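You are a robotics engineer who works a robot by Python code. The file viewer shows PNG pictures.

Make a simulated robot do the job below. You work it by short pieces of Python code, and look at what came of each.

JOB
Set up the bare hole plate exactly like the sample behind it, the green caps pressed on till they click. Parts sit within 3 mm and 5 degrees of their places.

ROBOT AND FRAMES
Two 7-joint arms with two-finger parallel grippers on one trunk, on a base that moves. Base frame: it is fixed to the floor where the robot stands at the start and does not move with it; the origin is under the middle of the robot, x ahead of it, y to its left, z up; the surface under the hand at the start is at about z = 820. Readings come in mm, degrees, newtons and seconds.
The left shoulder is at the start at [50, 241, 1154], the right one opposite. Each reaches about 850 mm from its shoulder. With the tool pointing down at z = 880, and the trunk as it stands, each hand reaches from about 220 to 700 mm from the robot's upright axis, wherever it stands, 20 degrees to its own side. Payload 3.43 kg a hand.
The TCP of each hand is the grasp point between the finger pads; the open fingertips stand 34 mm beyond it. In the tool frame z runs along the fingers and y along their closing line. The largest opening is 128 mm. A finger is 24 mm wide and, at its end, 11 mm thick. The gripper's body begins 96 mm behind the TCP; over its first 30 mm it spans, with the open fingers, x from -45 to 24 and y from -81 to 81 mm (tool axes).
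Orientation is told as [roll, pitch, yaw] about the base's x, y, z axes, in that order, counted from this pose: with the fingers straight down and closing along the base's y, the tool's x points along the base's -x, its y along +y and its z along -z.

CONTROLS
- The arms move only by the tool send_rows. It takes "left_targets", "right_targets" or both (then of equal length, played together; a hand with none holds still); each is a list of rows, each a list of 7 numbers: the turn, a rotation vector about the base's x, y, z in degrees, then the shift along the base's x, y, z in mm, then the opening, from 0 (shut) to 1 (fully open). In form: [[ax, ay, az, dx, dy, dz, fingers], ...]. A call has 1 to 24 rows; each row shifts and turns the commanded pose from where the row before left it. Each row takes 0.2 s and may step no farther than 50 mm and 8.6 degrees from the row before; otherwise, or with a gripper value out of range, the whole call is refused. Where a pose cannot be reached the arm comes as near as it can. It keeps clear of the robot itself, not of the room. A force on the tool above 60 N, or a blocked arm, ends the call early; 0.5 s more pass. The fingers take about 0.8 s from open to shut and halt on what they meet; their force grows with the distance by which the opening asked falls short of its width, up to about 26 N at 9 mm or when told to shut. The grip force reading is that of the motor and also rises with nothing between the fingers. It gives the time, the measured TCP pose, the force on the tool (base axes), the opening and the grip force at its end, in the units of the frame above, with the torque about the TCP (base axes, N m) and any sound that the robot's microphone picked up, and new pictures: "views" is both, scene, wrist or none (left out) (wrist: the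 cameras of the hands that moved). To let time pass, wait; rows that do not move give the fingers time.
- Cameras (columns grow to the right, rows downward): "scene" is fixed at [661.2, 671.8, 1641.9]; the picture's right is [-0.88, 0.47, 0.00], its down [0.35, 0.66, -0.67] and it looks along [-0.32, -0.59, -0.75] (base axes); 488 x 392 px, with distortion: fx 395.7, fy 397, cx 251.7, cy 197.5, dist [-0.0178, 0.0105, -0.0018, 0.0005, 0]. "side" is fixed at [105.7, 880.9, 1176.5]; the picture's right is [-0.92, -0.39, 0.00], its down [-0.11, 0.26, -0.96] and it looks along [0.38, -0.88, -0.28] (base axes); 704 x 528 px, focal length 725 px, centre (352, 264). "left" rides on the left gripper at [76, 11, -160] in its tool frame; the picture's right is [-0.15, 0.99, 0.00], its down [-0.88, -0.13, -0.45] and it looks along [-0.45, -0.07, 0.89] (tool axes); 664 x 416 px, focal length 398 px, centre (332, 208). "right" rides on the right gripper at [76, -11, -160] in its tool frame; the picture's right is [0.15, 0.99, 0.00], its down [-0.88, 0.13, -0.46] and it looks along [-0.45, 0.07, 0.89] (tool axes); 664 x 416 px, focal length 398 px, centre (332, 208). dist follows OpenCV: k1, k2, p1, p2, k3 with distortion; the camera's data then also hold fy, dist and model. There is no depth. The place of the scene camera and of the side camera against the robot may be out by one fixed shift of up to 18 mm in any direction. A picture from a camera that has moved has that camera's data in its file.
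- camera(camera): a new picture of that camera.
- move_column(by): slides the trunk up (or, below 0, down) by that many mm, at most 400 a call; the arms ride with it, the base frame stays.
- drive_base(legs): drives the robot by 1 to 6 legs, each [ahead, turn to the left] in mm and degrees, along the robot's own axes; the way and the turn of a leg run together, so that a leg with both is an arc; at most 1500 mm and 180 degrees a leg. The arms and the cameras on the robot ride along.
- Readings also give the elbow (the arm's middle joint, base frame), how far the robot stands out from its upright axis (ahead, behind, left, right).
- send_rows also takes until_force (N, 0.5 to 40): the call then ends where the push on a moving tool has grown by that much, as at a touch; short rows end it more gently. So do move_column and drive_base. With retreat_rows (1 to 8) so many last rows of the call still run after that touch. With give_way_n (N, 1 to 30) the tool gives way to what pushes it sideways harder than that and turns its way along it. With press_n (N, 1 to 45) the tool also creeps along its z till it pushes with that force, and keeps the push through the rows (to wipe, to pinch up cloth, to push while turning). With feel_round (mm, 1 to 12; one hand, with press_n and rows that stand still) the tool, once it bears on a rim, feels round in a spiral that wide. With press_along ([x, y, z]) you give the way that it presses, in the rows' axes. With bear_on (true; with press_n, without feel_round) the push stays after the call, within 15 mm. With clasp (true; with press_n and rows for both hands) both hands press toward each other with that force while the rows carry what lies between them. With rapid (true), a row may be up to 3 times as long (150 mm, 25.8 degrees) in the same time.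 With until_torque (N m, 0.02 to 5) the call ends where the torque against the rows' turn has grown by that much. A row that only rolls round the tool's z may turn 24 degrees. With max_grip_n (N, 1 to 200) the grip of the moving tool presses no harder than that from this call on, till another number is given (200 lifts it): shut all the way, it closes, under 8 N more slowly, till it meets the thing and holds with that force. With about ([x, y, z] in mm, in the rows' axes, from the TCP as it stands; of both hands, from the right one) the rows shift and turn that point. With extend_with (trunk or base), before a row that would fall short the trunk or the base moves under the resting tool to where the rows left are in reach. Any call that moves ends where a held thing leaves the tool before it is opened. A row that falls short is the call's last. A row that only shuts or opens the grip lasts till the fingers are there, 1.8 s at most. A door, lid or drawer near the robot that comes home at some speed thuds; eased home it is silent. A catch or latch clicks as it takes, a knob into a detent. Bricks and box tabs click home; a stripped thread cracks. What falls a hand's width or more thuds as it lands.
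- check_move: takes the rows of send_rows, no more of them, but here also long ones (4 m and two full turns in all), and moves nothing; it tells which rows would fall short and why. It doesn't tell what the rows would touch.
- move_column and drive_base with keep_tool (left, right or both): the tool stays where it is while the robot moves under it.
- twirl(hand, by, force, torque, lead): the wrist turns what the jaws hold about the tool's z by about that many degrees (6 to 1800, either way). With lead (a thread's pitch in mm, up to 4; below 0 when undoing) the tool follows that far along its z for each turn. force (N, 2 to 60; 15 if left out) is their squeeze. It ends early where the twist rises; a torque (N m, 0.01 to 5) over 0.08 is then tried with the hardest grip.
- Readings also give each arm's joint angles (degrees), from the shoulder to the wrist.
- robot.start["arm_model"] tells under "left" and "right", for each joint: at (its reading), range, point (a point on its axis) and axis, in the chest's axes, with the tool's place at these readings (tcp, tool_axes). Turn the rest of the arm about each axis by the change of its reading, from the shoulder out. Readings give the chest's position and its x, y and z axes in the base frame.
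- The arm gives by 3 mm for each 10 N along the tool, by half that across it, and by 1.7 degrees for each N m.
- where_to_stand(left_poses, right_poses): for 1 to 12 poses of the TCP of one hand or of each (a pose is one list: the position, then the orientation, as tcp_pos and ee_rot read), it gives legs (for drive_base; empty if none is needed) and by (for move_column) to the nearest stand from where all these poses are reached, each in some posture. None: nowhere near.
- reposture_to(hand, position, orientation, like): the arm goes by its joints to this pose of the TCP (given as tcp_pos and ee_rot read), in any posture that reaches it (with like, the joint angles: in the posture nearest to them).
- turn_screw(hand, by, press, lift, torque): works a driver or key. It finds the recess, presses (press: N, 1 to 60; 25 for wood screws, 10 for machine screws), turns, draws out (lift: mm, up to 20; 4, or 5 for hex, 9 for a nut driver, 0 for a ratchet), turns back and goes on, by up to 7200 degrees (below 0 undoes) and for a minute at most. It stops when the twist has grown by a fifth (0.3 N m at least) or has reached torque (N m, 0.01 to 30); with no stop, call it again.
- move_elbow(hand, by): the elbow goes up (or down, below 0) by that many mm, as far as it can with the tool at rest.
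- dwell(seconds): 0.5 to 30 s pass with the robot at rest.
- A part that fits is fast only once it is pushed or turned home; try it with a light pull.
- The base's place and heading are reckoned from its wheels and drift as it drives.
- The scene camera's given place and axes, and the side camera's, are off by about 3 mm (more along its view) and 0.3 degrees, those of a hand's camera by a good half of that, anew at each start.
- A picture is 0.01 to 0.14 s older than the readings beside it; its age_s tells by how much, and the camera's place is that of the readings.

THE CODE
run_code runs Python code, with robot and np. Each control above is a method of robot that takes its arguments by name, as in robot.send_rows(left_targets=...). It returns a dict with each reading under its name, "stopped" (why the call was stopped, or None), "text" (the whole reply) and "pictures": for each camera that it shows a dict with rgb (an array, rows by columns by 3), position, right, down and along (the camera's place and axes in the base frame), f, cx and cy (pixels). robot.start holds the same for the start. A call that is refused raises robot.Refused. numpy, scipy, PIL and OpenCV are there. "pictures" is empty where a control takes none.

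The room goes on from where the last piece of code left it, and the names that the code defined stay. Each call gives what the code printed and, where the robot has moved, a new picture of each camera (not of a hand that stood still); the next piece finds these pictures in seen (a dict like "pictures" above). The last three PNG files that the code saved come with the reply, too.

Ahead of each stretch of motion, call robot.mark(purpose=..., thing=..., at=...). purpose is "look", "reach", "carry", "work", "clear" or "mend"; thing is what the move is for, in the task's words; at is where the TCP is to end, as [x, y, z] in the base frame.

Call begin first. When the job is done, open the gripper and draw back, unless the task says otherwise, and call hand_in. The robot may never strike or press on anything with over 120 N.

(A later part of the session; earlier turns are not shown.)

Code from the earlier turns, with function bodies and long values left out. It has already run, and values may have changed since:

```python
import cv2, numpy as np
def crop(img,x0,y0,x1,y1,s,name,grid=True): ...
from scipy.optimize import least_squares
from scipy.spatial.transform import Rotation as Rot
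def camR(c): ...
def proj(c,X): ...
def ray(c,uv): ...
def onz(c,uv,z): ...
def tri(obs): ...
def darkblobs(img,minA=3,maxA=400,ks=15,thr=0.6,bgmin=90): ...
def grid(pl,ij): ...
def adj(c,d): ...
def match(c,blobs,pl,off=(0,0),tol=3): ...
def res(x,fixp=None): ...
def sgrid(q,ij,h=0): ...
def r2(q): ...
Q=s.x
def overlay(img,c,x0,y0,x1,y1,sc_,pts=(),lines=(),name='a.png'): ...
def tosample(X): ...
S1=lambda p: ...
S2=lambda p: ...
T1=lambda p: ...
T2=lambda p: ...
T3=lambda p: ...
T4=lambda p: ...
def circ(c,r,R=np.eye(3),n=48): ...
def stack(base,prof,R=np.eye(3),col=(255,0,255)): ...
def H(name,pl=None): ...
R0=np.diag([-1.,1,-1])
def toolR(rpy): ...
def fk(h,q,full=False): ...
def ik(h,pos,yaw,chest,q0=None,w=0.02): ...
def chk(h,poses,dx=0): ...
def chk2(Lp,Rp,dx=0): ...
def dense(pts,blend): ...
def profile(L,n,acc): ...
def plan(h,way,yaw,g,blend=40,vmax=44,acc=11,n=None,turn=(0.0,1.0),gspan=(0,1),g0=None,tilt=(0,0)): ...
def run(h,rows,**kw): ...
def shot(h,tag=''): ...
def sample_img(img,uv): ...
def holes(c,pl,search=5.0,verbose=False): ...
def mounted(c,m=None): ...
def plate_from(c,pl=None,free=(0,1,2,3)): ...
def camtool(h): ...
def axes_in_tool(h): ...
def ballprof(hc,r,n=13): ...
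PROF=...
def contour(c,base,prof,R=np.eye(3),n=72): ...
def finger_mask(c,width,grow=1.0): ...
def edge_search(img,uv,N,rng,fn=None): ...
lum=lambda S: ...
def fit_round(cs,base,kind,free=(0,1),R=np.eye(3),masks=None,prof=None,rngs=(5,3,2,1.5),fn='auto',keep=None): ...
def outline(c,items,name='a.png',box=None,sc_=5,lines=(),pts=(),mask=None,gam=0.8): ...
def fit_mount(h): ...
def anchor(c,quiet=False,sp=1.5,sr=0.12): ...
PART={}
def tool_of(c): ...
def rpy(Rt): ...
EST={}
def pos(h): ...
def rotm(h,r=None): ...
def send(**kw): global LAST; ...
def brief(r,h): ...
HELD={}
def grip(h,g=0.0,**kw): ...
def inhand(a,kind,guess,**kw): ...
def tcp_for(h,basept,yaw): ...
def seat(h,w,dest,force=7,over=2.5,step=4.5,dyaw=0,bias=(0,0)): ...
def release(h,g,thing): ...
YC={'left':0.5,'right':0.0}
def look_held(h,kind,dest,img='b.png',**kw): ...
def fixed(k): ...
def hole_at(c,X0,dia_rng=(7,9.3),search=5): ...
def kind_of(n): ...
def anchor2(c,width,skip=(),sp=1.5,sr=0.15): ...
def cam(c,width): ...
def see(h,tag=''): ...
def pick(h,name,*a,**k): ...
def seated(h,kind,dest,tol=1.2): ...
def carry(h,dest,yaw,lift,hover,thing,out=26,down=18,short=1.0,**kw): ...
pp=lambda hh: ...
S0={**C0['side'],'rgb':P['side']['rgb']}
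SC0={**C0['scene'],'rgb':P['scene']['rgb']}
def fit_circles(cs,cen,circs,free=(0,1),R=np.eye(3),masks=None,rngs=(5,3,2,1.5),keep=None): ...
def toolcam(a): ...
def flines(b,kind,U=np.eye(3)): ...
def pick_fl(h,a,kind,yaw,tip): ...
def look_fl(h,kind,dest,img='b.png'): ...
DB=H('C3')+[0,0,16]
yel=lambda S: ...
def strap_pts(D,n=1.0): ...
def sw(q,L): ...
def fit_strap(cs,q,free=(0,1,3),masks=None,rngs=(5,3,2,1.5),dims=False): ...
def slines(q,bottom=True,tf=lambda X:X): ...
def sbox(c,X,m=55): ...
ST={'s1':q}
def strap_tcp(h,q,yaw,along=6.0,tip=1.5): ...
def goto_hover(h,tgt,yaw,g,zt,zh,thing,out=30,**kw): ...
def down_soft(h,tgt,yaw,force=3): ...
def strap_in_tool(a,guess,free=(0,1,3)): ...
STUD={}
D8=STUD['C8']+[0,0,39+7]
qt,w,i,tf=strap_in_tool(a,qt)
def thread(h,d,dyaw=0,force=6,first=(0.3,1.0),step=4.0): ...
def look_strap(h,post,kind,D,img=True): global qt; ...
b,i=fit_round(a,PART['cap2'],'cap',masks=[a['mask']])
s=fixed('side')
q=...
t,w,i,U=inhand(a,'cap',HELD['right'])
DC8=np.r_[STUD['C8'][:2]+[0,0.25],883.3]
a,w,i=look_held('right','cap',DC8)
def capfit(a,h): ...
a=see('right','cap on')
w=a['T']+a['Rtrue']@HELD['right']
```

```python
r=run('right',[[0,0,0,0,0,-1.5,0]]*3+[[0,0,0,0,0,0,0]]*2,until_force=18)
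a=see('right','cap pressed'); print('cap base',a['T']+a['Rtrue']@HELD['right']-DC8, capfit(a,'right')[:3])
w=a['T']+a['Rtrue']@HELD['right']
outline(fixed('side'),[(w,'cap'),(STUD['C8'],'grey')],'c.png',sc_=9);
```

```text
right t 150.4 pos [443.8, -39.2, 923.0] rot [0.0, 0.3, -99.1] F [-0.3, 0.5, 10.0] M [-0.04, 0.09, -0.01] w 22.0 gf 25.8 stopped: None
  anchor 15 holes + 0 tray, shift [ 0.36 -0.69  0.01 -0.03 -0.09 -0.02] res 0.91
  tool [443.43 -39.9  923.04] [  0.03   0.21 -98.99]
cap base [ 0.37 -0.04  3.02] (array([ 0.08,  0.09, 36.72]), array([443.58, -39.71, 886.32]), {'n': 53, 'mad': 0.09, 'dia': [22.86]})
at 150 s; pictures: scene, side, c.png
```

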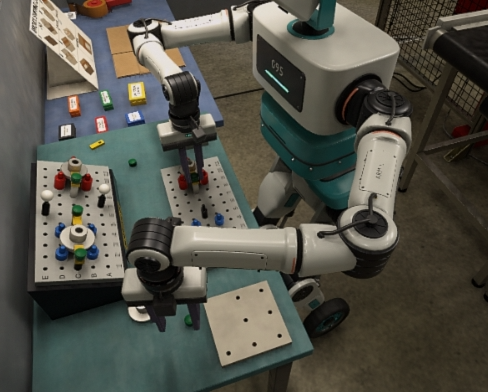

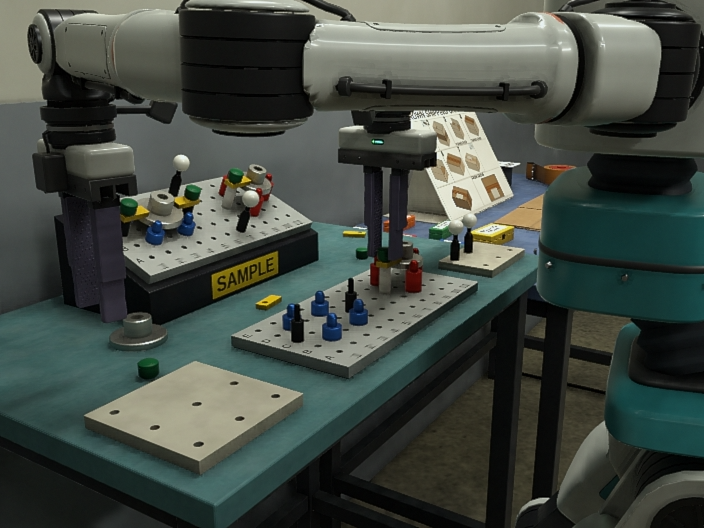

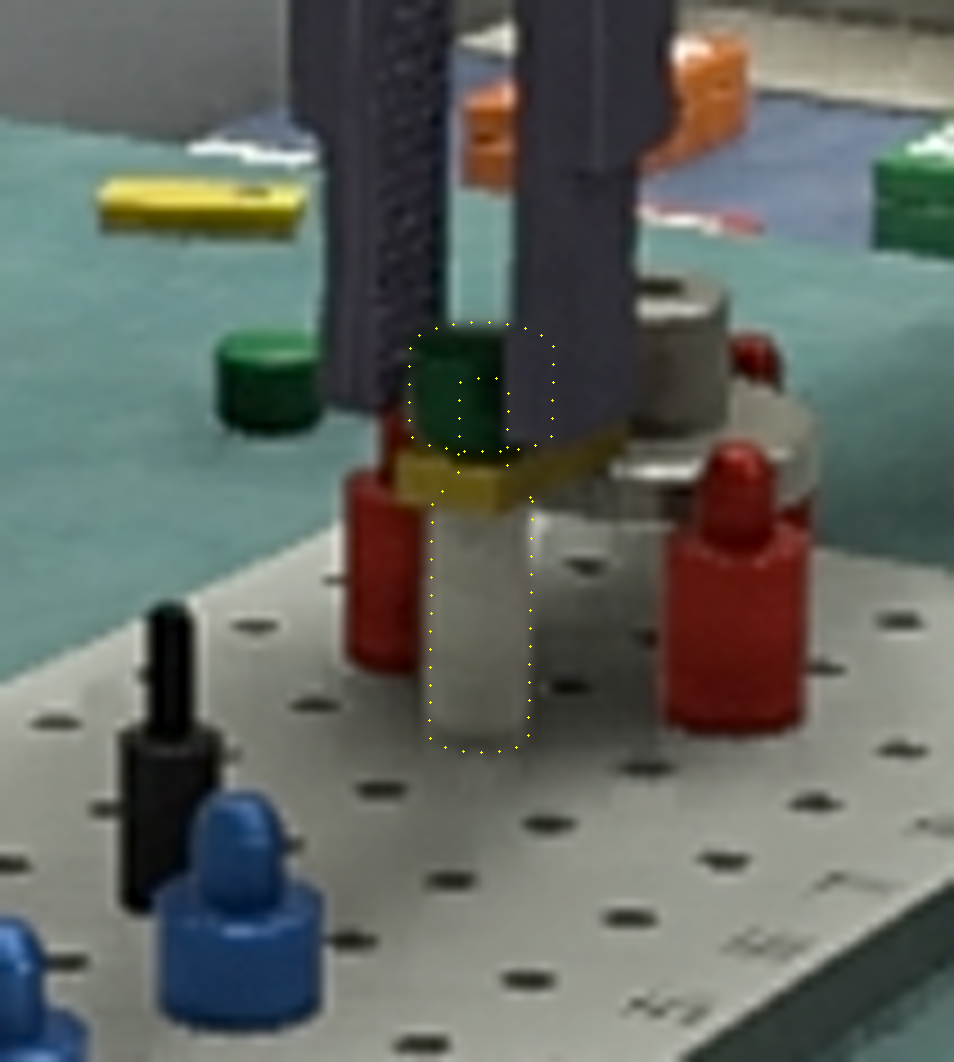

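```python
robot.mark(purpose='clear',thing='green cap',at=list(np.round(pos('right'),1)))
run('right',[[0,0,0,0,0,3.3,0.0],[0,0,0,0,0,0,0.28]])
EST['right']=(EST['right'][0]-[0,0,4],EST['right'][1])
q=ST['s3'].copy(); q[2]=828.3; tg=strap_tcp('right',q,q[3]-180,along=6)
goto_hover('right',tg,q[3]-180,0.28,958,890,'yellow strap',out=18,turn=(0.15,1.0))
a=see('right','hover s3'); a_s3=a
q,i=fit_strap(a,q,masks=[a['mask']]); print(q,i); ST['s3']=q
print(fit_strap(a,q,free=(0,1,2,3),masks=[a['mask']],rngs=(2,1.5)))
outline(a,[],'a.png',box=sbox(a,q[:3]),sc_=6,lines=slines(q))
s=fixed('side'); sc_=fixed('scene')
def samplecam(c):
    c=dict(c); c['position']=(c['position']-Q2[:3])@RS2; c['right'],c['down'],c['along']=camR(c)@RS2; return c
s_=least_squares(r2,Q); Q2=s_.x; RS2=Rot.from_rotvec(np.radians(Q2[3:6])).as_matrix()
for n,y,z in (('C1',150,35.5),('C5',30,35.5),('C8',-60,49.5)):
    print('sample',n,fit_round([samplecam(S0),samplecam(SC0)],[0,y,z],'cap',free=(0,1,2),rngs=(2,1.5),fn=None))
b,i=fit_round([s,sc_],[443.3,-39.6,885.5],'cap',free=(0,1,2),rngs=(2,1.5),fn=None); print('mine',b-H('C8'),i)
outline(s,[(b,'cap')],'b.png',sc_=10,box=(350,225,440,300))
outline(samplecam(S0),[([0,-60,b[2]-836],'cap')],'c.png',sc_=10,box=(205,150,295,225));
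```

```text
right t 151.3 pos [443.1, -39.3, 921.6] rot [0.0, 0.3, -99.2] F [0.0, -0.4, -0.4] M [-0.02, -0.01, -0.01] w 36.1 gf 0.0 stopped: None
right t 154.5 pos [633.1, -381.8, 889.7] rot [-0.2, 0.0, -165.9] F [-0.6, 0.3, 0.6] M [0.02, 0.01, -0.02] w 36.1 gf 0.0 stopped: None
  no anchor
  tool [ 632.63 -381.36  890.66] [  -0.05   -0.12 -165.65]
[ 625.33 -383.27  828.3    14.81] {'n': 236, 'mad': 0.11, 'grow': [-0.11, -0.11, -0.11, -0.1]}
(array([ 625.95, -383.02,  830.21,   14.81]), {'n': 236, 'mad': 0.09, 'grow': [-0.21, -0.21, -0.21, -0.06]})
sample C1 (array([ -0.37, 150.66,  36.19]), {'n': 103, 'mad': 0.35, 'grow': 0.17})
sample C5 (array([-0.34, 30.29, 36.6 ]), {'n': 89, 'mad': 0.15, 'grow': -0.09})
sample C8 (array([ -0.62, -58.53,  50.03]), {'n': 87, 'mad': 0.23, 'grow': 0.14})
mine [ 0.28  0.49 49.6 ] {'n': 81, 'mad': 0.35, 'grow': 0.19}
at 155 s; pictures: scene, right, side, a.png, b.png, c.png
```

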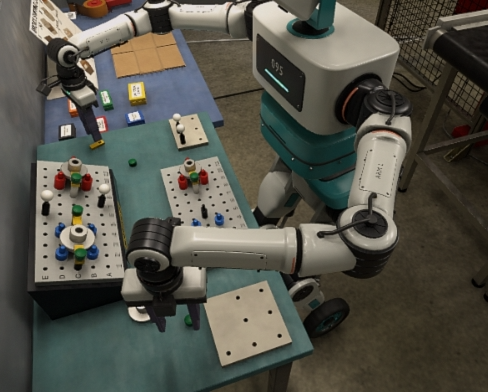

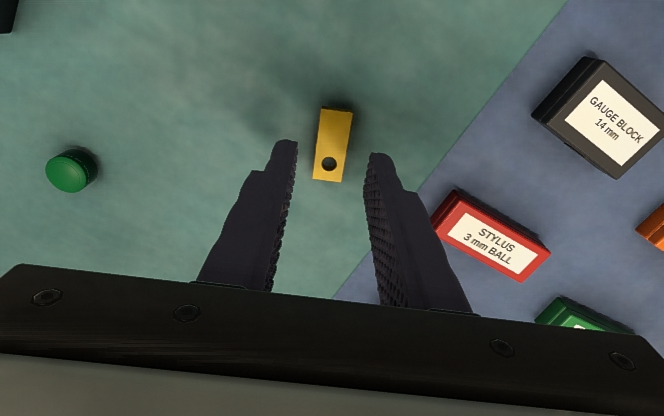

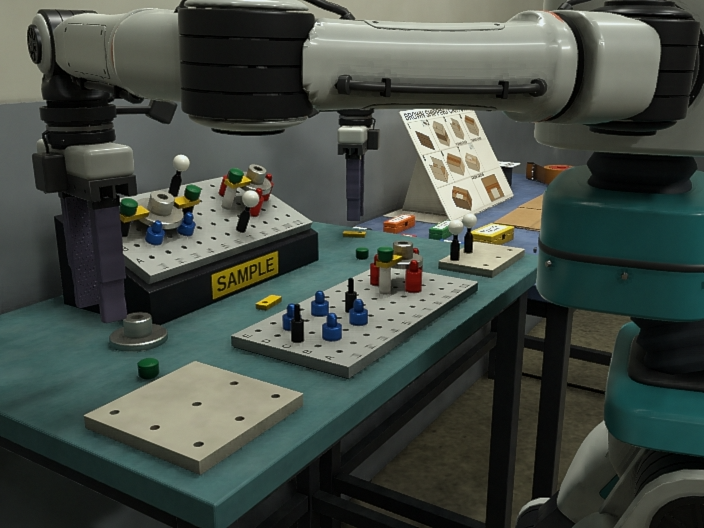

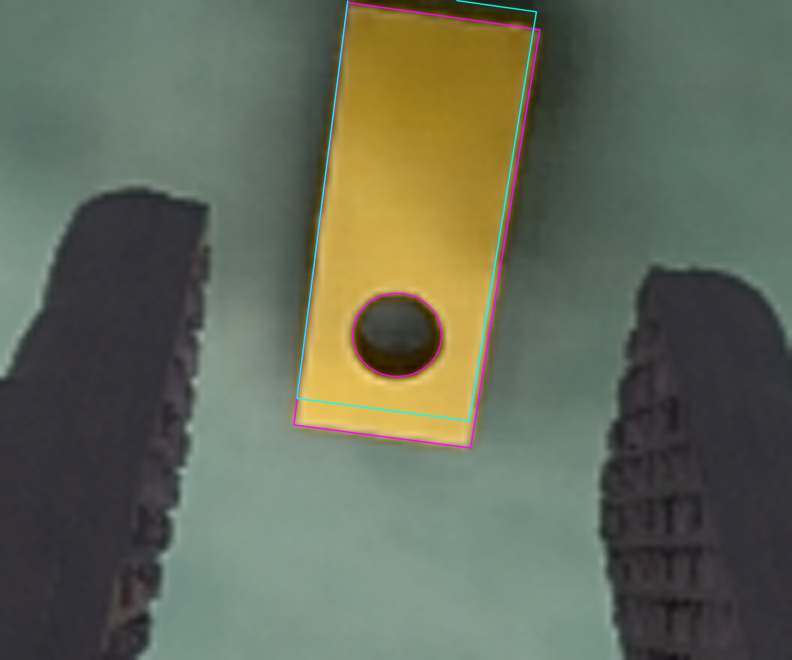

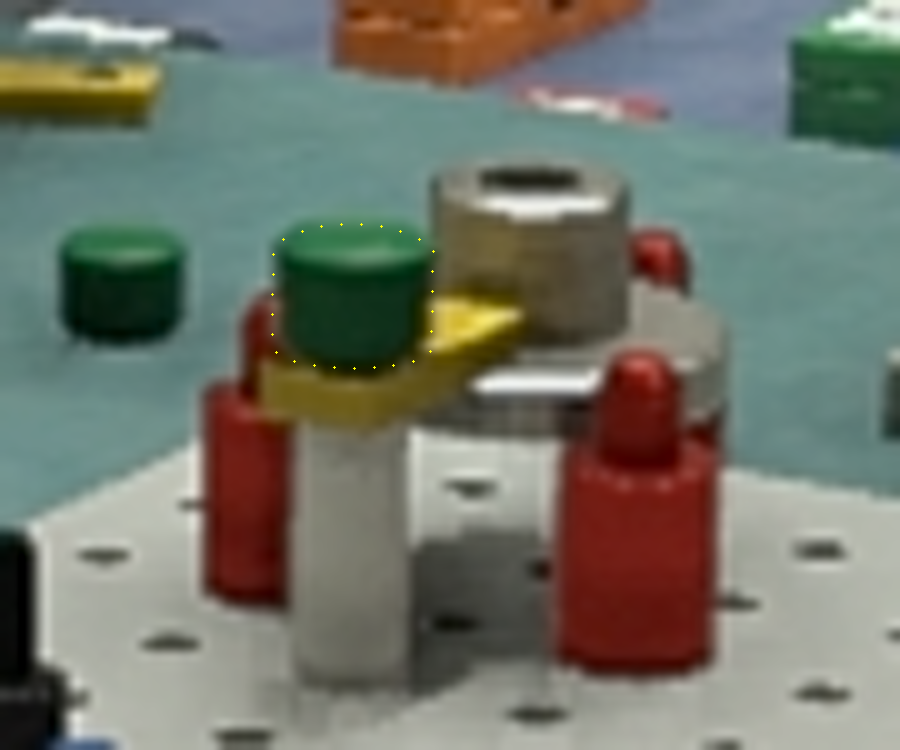

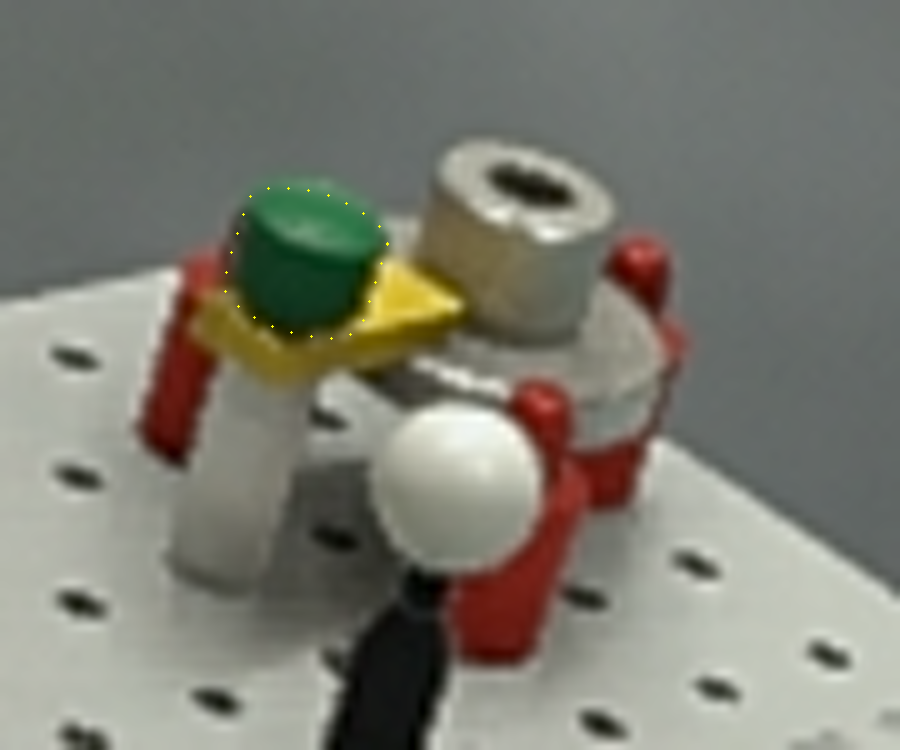

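```python
a=see('left','wait3'); PART['bigfl']=np.array([675.8,212.7,822])
tg=np.array([675.8,212.7,871]); robot.mark(purpose='reach',thing='large flange',at=list(tg))
rows=plan('left',[[675.8,212.7,935],[675.8,212.7,912]],80.9,0.41,blend=[(70,23)],acc=9)
tx=robot.check_move(left_targets=rows+[[0,0,0,0,0,-42,0.41]])['text']; assert tx.startswith('every'),tx
run('left',rows)
a=see('left','hover bigfl')
pick_fl('left',a,'bigfl',80.9,15)
run('left',carry('left',DB,80.9,72,21,'large flange',out=20,down=20))
a,w,i=look_fl('left','bigfl',DB)
outline(fixed('side'),[(w,'bigfl')],'c.png',sc_=7,pts=[DB]);
```

```text
anchor 0 holes + 4 tray, shift [ 0.78  0.5   0.78  0.04 -0.03  0.03] res 0.21
  tool [627.06 327.34 938.77] [ 0.54  0.16 64.95]
left t 156.9 pos [676.1, 211.5, 911.3] rot [0.0, 0.2, 80.9] F [-0.8, -0.5, 0.1] M [-0.01, -0.03, 0.02] w 52.5 gf 0.2 stopped: None
  no anchor
  tool [675.78 212.43 910.53] [ 0.03  0.13 80.8 ]
  part [674.6  210.93 822.  ] {'n': 310, 'mad': 0.07, 'dia': [15.54, 67.37]}
left t 158.4 pos [675.4, 210.2, 872.6] rot [-0.1, 0.1, 80.8] F [0.1, -0.2, 0.2] M [-0.04, -0.01, -0.01] w 52.5 gf 0.1 stopped: None
  no anchor
  tool [675.8  211.05 873.29] [-0.09  0.02 80.75]
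  in tool before [-0.9  -0.21 51.29] {'n': 251, 'mad': 0.08, 'dia': [15.82, 67.89]}
left t 159.5 pos [675.6, 210.3, 872.4] rot [-0.2, 0.1, 80.9] F [-1.2, 0.1, 0.6] M [-0.08, 0.05, 0.02] w 33.6 gf 26.0 stopped: None
left t 162.1 pos [465.9, 105.3, 922.4] rot [0.1, -0.2, 81.3] F [-0.7, 0.4, -4.3] M [0.02, 0.02, 0.01] w 33.6 gf 25.6 stopped: None
  anchor 10 holes + 0 tray, shift [ 1.14  2.21  0.56 -0.02 -0.01  0.01] res 0.92
  tool [467.11 108.31 923.18] [ 0.04 -0.32 81.38]
  in tool [-0.88  0.58 51.29] bore alone [-0.84  0.59 51.29] world [466.67 109.56 871.9 ] {'n': 232, 'mad': 0.08, 'dia': [15.89, 67.91]} off [-0.36  0.89 19.9 ]
at 162 s; pictures: scene, left, side, a.png, b.png, c.png
```

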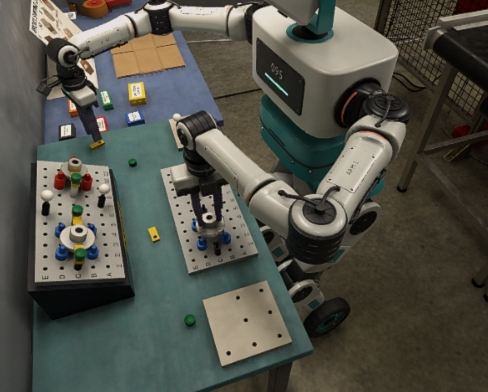

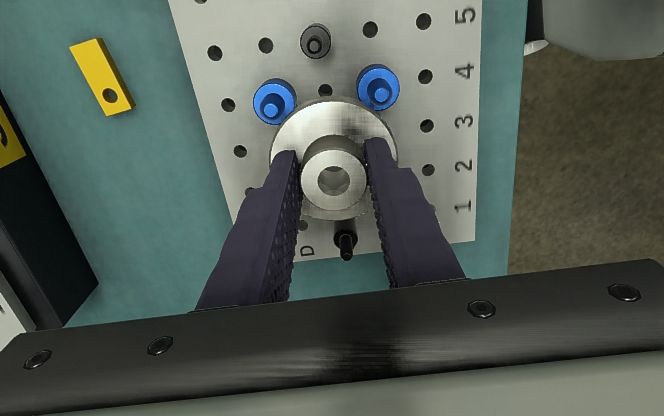

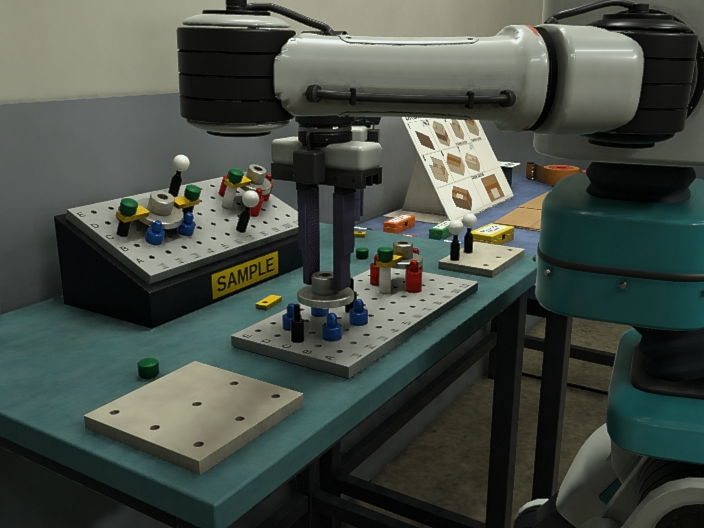

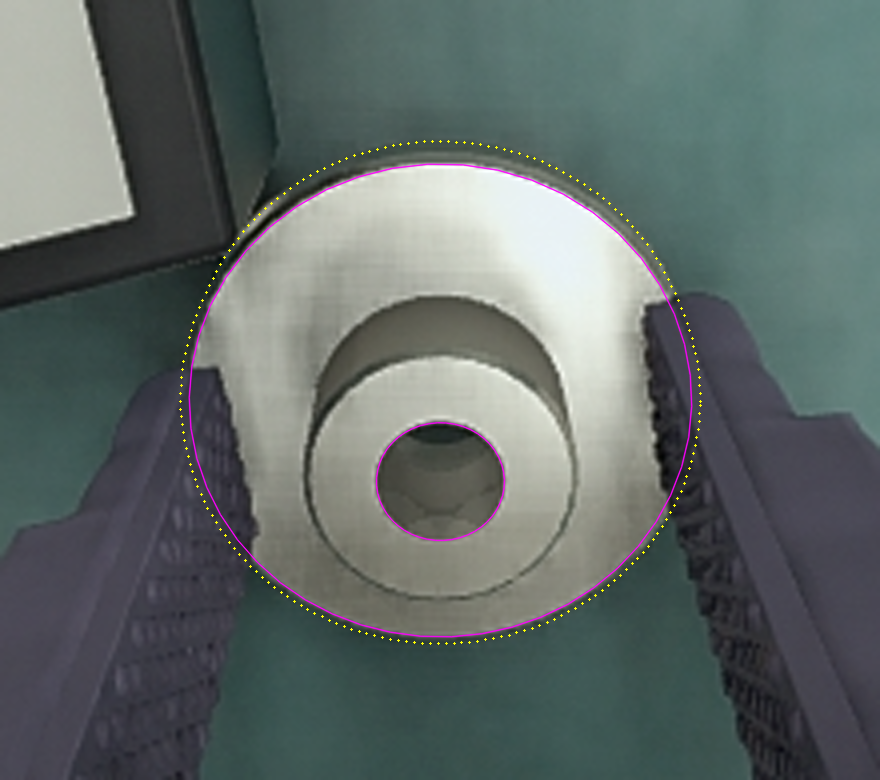

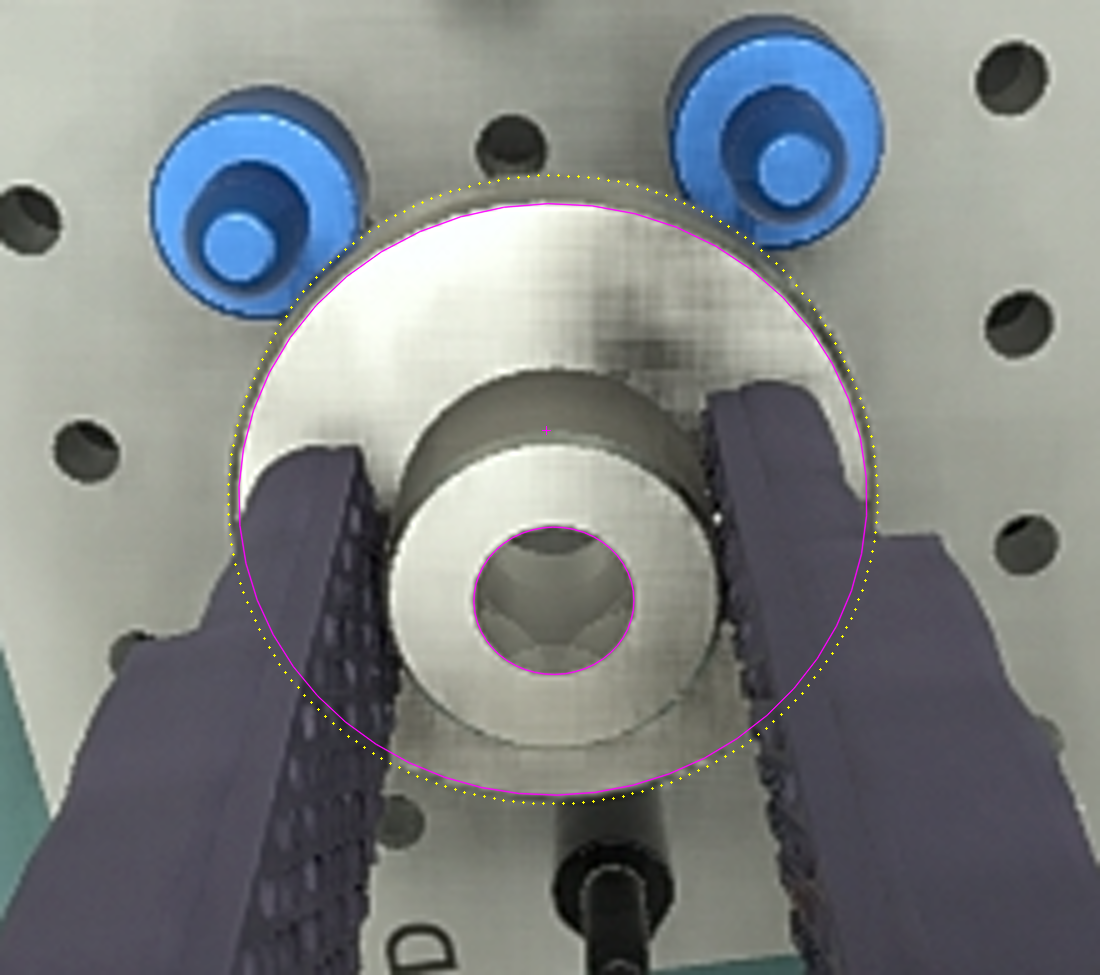

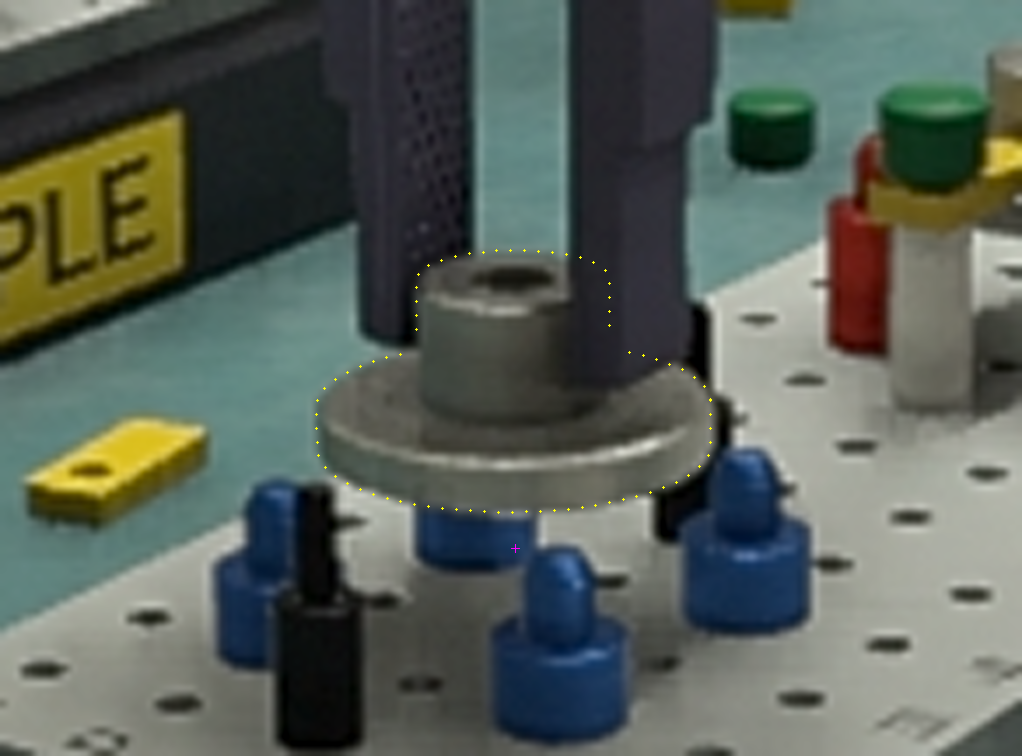

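```python
a_fl=a
seat('left',w,DB,over=1.5,bias=(-0.15,0.1),force=8)
a,w,i=look_fl('left','bigfl',DB)
PROF['black']=[[(0,15.7),(25,15.7)],[(25,7.6),(44,7.6),(45,5.6)]]
for n in('C1','C5'):
    for c in (a_fl,a):
        b,i=fit_round(c,H(n),'black',masks=[c['mask']],rngs=(2,1.5),fn=None); print(n,b-H(n),i)
q,i=fit_strap([a_fl,a],[592.35,43.66,828.3,-91.4],free=(0,1,2,3),rngs=(3,2,1.5)); print(q,i); ST['s1']=q
outline(fixed('side'),[(DB,'bigfl')],'c.png',sc_=7);
```

```text
correct [  0.21  -0.79 -19.9 ] dyaw 0
left t 163.4 pos [466.8, 105.9, 904.2] rot [0.0, 0.0, 81.3] F [-1.0, 0.5, -0.3] M [-0.02, 0.0, 0.02] w 33.6 gf 26.3 stopped: None
  anchor 9 holes + 0 tray, shift [ 0.49  0.91 -0.1  -0.02 -0.    0.01] res 0.29
  tool [468.13 107.13 904.52] [-0.05 -0.24 81.35]
  in tool [-0.85  0.57 51.29] bore alone [-0.88  0.6  51.29] world [467.76 108.26 853.23] {'n': 237, 'mad': 0.09, 'dia': [15.87, 67.9]} off [ 0.73 -0.41  1.23]
C1 [-0.33  0.36  0.  ] {'n': 100, 'mad': 0.4, 'grow': -0.29}
C1 [-0.32  0.12  0.  ] {'n': 136, 'mad': 0.19, 'grow': -0.05}
C5 [0.45 0.36 0.  ] {'n': 100, 'mad': 0.07, 'grow': 0.25}
C5 [0.44 0.36 0.  ] {'n': 108, 'mad': 0.04, 'grow': 0.27}
[592.01  43.63 828.32 -91.49] {'n': 470, 'mad': 0.04, 'grow': [-0.1, -0.1, -0.1, -0.14]}
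at 163 s; pictures: scene, left, side, b.png, c.png
```

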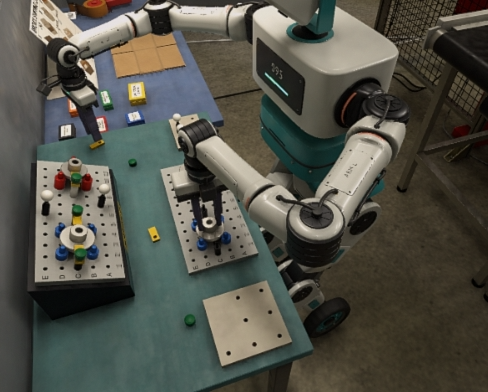

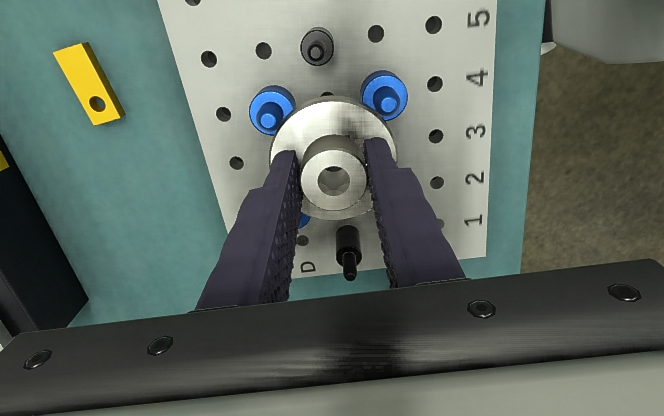

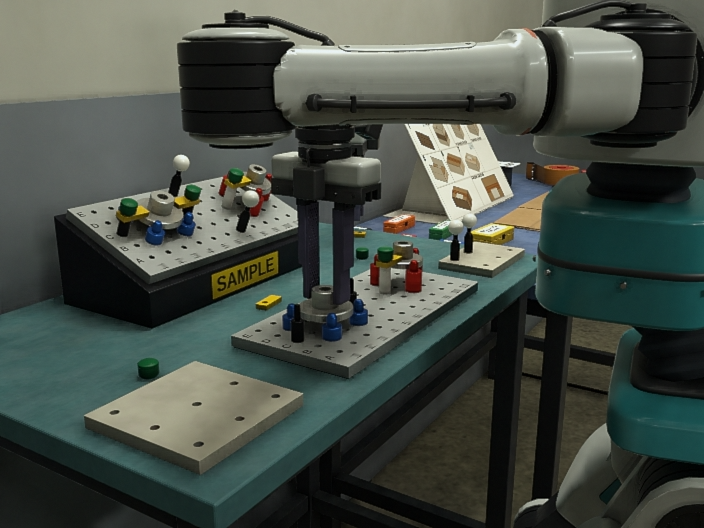

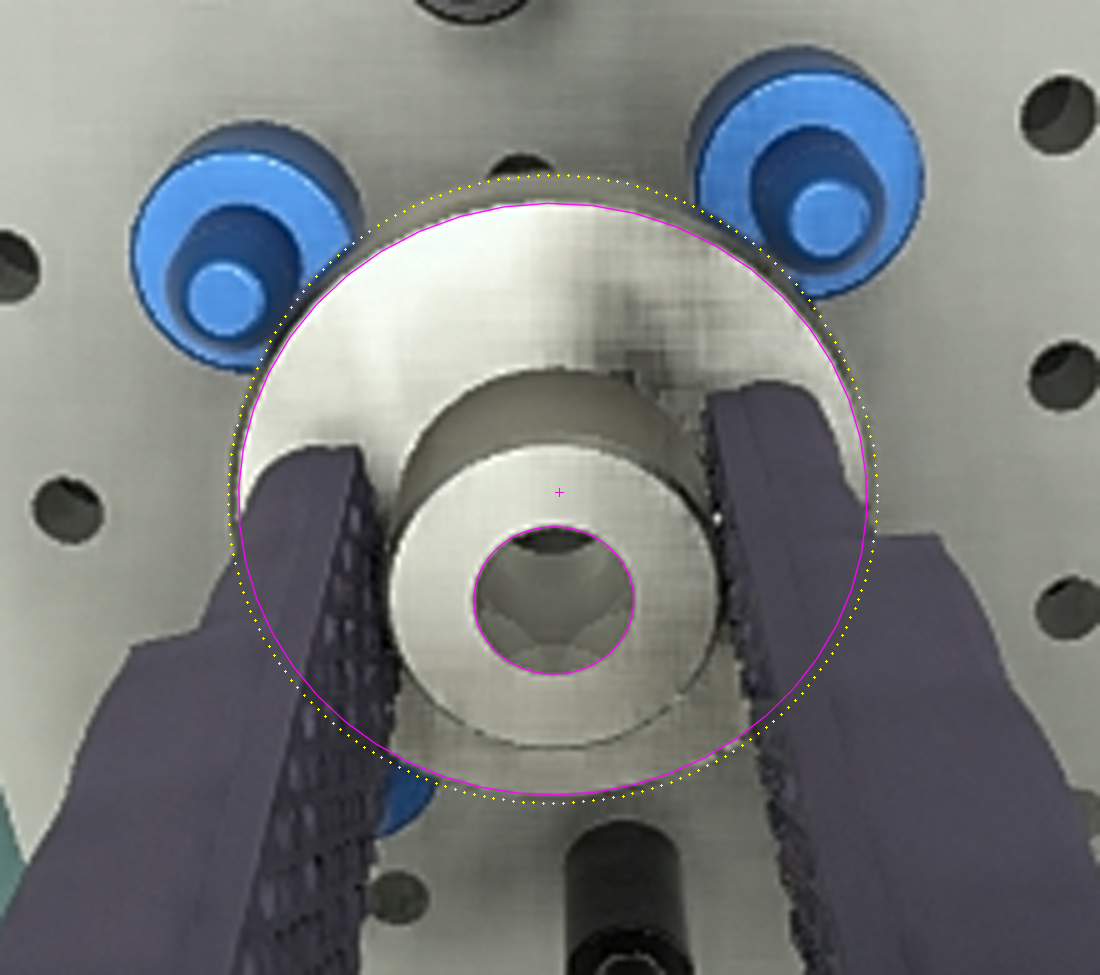

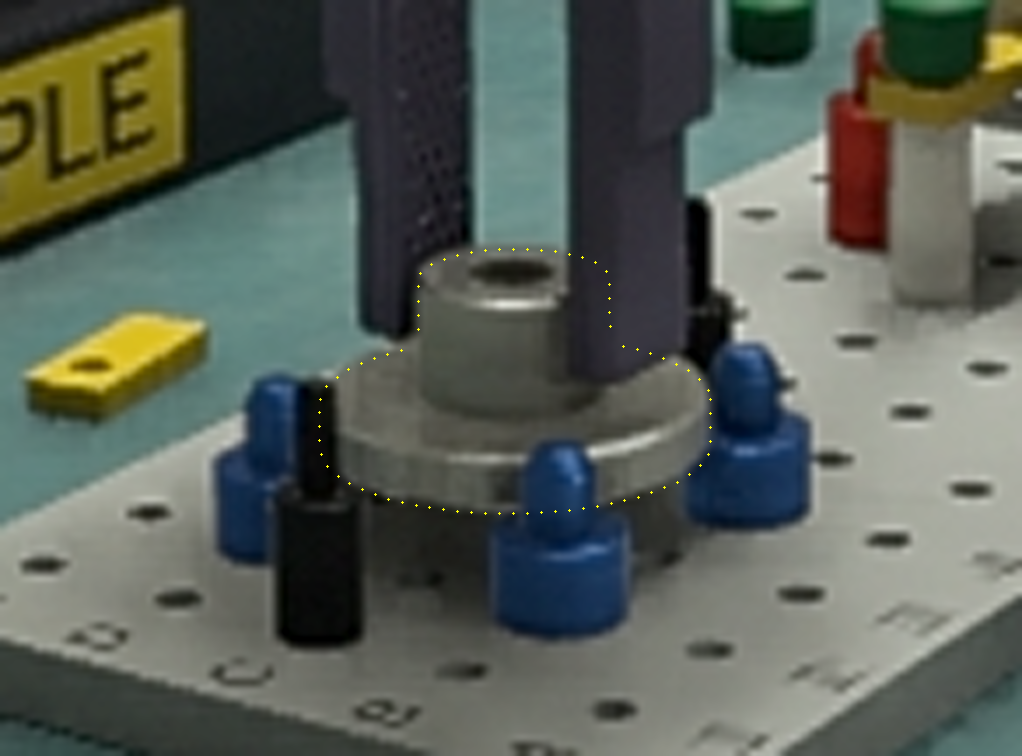

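```python
STUD['C1']=H('C1')+[-0.33,0.05,0]; STUD['C5']=H('C5')+[0.46,0.4,0]
release('left',0.39,'large flange')
q=ST['s1'].copy(); yw=q[3]+180; tg=strap_tcp('left',q,yw)
goto_hover('left',tg,yw,0.28,934,890,'yellow strap',out=18)
def pick_strap(h,q,yw):
    global qt
    a=see(h,'hover strap'); q2,i=fit_strap(a,q,masks=[a['mask']]); print('  ',q2,i,'z by size',fit_strap(a,q2,free=(0,1,2,3),masks=[a['mask']],rngs=(2,1.5))[0][2])
    assert np.linalg.norm((q2-q)[:2])<3.5
    yw2=yw+q2[3]-q[3]; tg=strap_tcp(h,q2,yw2); robot.mark(purpose='reach',thing='yellow strap',at=list(np.round(tg,1)))
    r=down_soft(h,tg,yw2)
    a=see(h,'down strap'); q3,i=fit_strap(a,q2,free=(0,1,2,3),masks=[a['mask']]); ts=(q3[:3]-a['T'])@a['Rtrue']
    q4,i=fit_strap(a,q2,masks=[a['mask']]); print('  in tool by size',ts,'by table',(q4[:3]-a['T'])@a['Rtrue'],i)
    outline(a,[],'c.png',box=sbox(a,q3[:3],70),sc_=5,lines=slines(q3))
    assert 26.5<ts[2]<30.5 and abs(ts[1]-YC[h])<2.5
    ts[1]=YC[h]; grip(h)
    a=see(h,'grip strap'); qt,w,i,tf=strap_in_tool(a,np.r_[R0@ts,round((q[3]-yw)/180)*180]); print('  held',qt,i); HELD[h]=R0@qt[:3]
pick_strap('left',q,yw)
D1=STUD['C1']+[0,0,33.3]
yaw1=(-99.1-qt[3]+180)%360-180; print(yaw1)
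run('left',carry('left',D1,yaw1,78,23.5,'yellow strap',out=20,down=14,short=0.7))
a,w=look_strap('left',STUD['C1'],'black',D1)
```

```text
left t 164.6 pos [466.9, 105.9, 904.2] rot [-0.1, -0.1, 81.4] F [0.5, 0.2, -0.8] M [-0.03, -0.01, 0.01] w 49.6 gf 0.0 stopped: None
left t 166.9 pos [590.4, 36.0, 886.1] rot [0.0, 0.4, 88.4] F [0.0, -0.4, 0.8] M [0.02, 0.02, 0.0] w 40.6 gf 0.1 stopped: None
  anchor 6 holes + 0 tray, shift [ 0.46  0.94  0.31 -0.02  0.05  0.04] res 0.2
  tool [591.68  38.27 887.47] [ 0.03  0.26 88.32]
   [592.32  43.46 828.32 -91.42] {'n': 236, 'mad': 0.11, 'grow': [-0.15, -0.15, -0.15, -0.17]} z by size 828.9623407287831
left t 168.8 pos [592.9, 34.4, 857.0] rot [-0.2, -0.2, 88.2] F [-0.3, 0.1, 0.1] M [0.01, 0.02, 0.0] w 35.5 gf 0.0 stopped: None
  anchor 6 holes + 0 tray, shift [ 0.08  1.17  1.04 -0.03  0.03  0.1 ] res 0.25
  tool [593.61  37.76 857.54] [-0.18 -0.2  88.33]
  in tool by size [-5.09  1.61 28.07] by table [-5.55  1.55 29.23] {'n': 236, 'mad': 0.1, 'grow': [-0.17, -0.17, -0.17, -0.17]}
left t 169.5 pos [592.9, 34.3, 857.0] rot [-0.2, -0.1, 88.8] F [0.7, 0.6, -1.2] M [-0.02, 0.01, 0.02] w 17.4 gf 26.5 stopped: None
  anchor 7 holes + 0 tray, shift [ 0.22  2.75  0.1  -0.03  0.1   0.06] res 0.27
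  tool [593.58  37.57 857.47] [-0.19 -0.25 88.79]
  held [   5.24    0.66  -28.07 -180.18] {'n': 129, 'mad': 0.1, 'grow': [-0.23, -0.23, -0.23, -0.18]}
81.08004034511919
left t 171.8 pos [476.1, 159.3, 919.3] rot [0.1, 0.1, 80.8] F [0.2, 0.0, 0.0] M [-0.03, 0.01, 0.01] w 17.0 gf 26.1 stopped: None
  anchor 7 holes + 0 tray, shift [0.27 2.   0.67 0.   0.01 0.  ] res 0.31
  tool [477.32 161.81 920.6 ] [ 0.15  0.18 80.77]
   [   5.22    0.7   -28.07 -180.33] [477.38 167.   892.52 -99.56] {'n': 129, 'mad': 0.1, 'grow': [-0.29, -0.29, -0.29, -0.17]} off [ 1.18 -0.97 23.22]
at 172 s; pictures: scene, left, side, c.png, a.png, b.png
```

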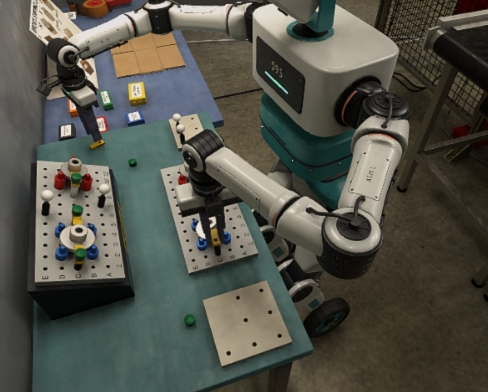

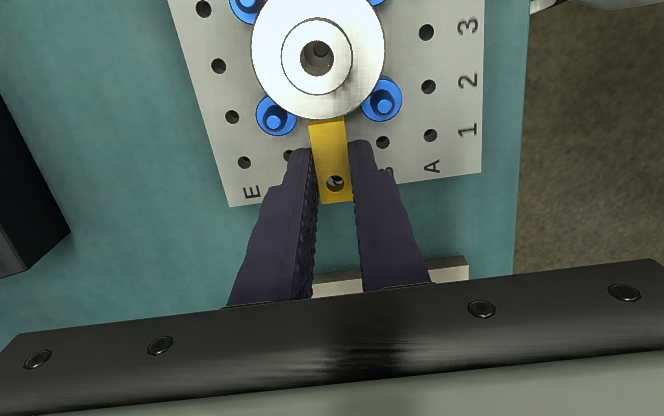

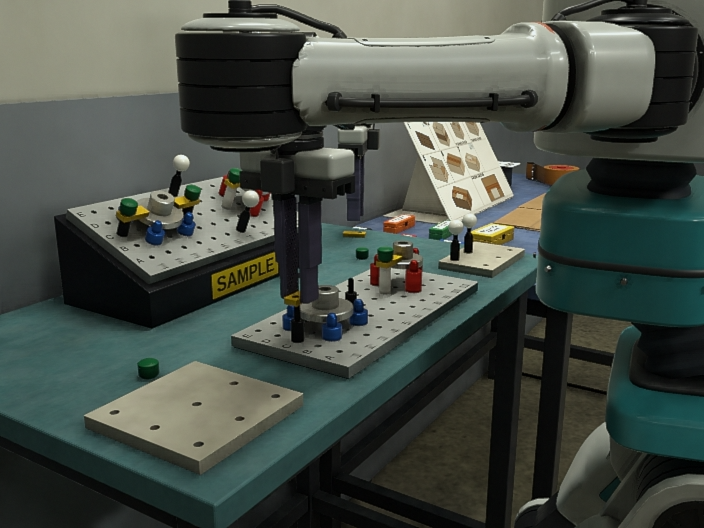

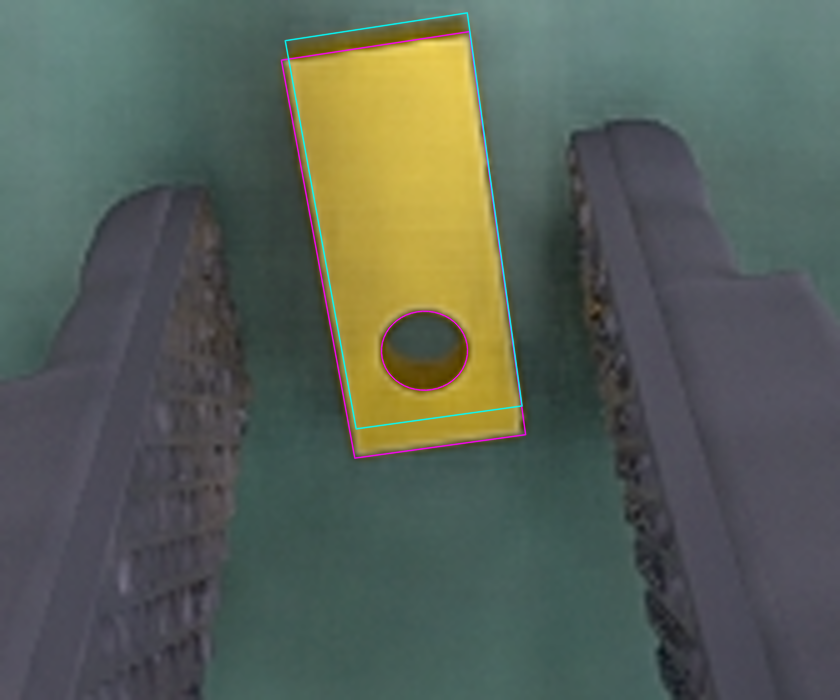

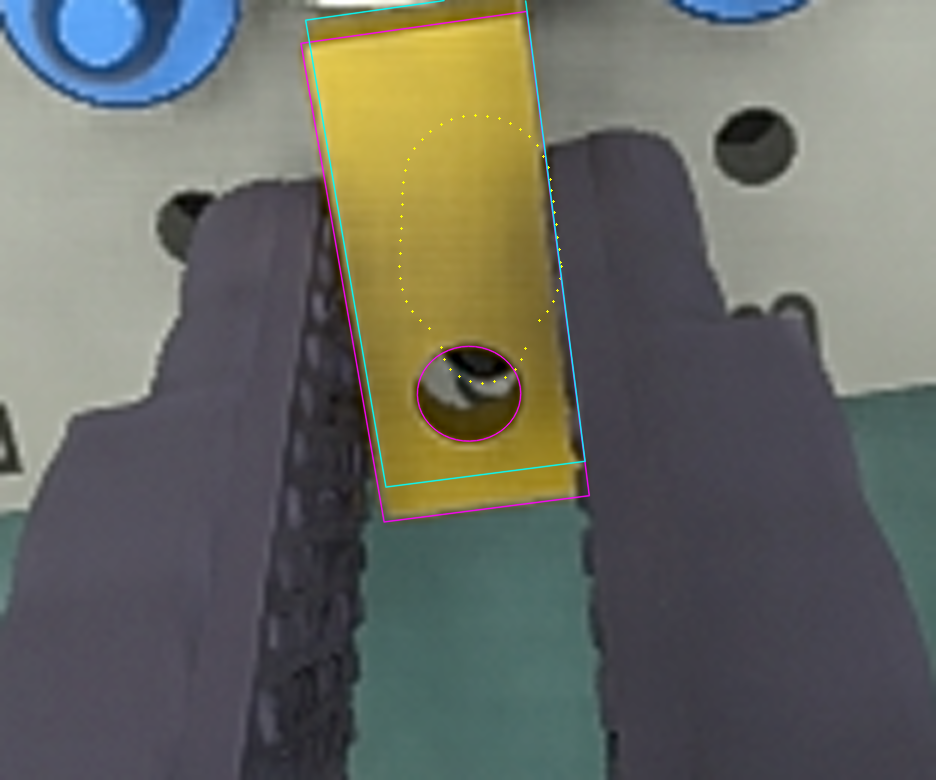

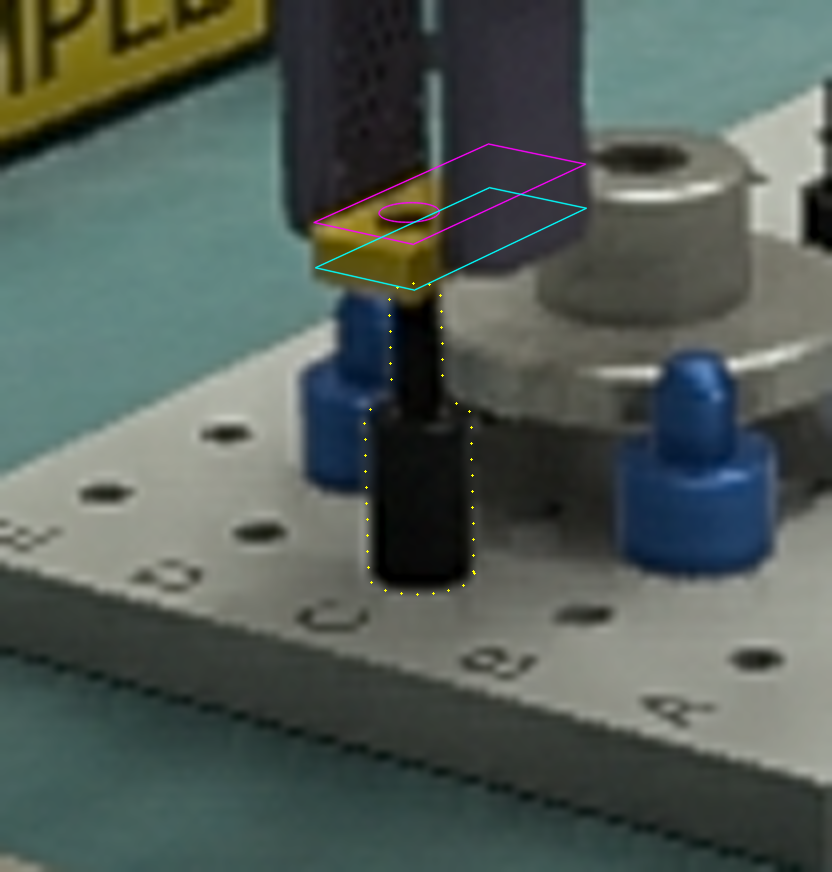

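```python
qt[2]=-29.3; qt[0]+=0.48
thread('left',np.array([-1.1,0.3,-23.2]),dyaw=0.3,first=(0.6,1.5))
a,w=look_strap('left',STUD['C1'],'black',D1)
```

```text
correct [ -1.1   0.3 -23.2] 0.3
left t 173.7 pos [474.8, 159.3, 899.1] rot [0.1, 0.3, 81.2] F [-0.4, 0.0, 4.1] M [0.06, -0.05, 0.0] w 17.0 gf 26.4 stopped: None
  anchor 6 holes + 0 tray, shift [-0.14  0.4   0.34 -0.05 -0.05  0.05] res 0.24
  tool [475.56 161.93 899.56] [ 0.09  0.13 81.28]
   [   5.68    0.66  -29.3  -180.35] [475.72 167.59 870.24 -99.07] {'n': 115, 'mad': 0.15, 'grow': [-0.21, -0.21, -0.21, -0.15]} off [-0.48 -0.38  0.94]
at 174 s; pictures: scene, left, side, a.png, b.png
```

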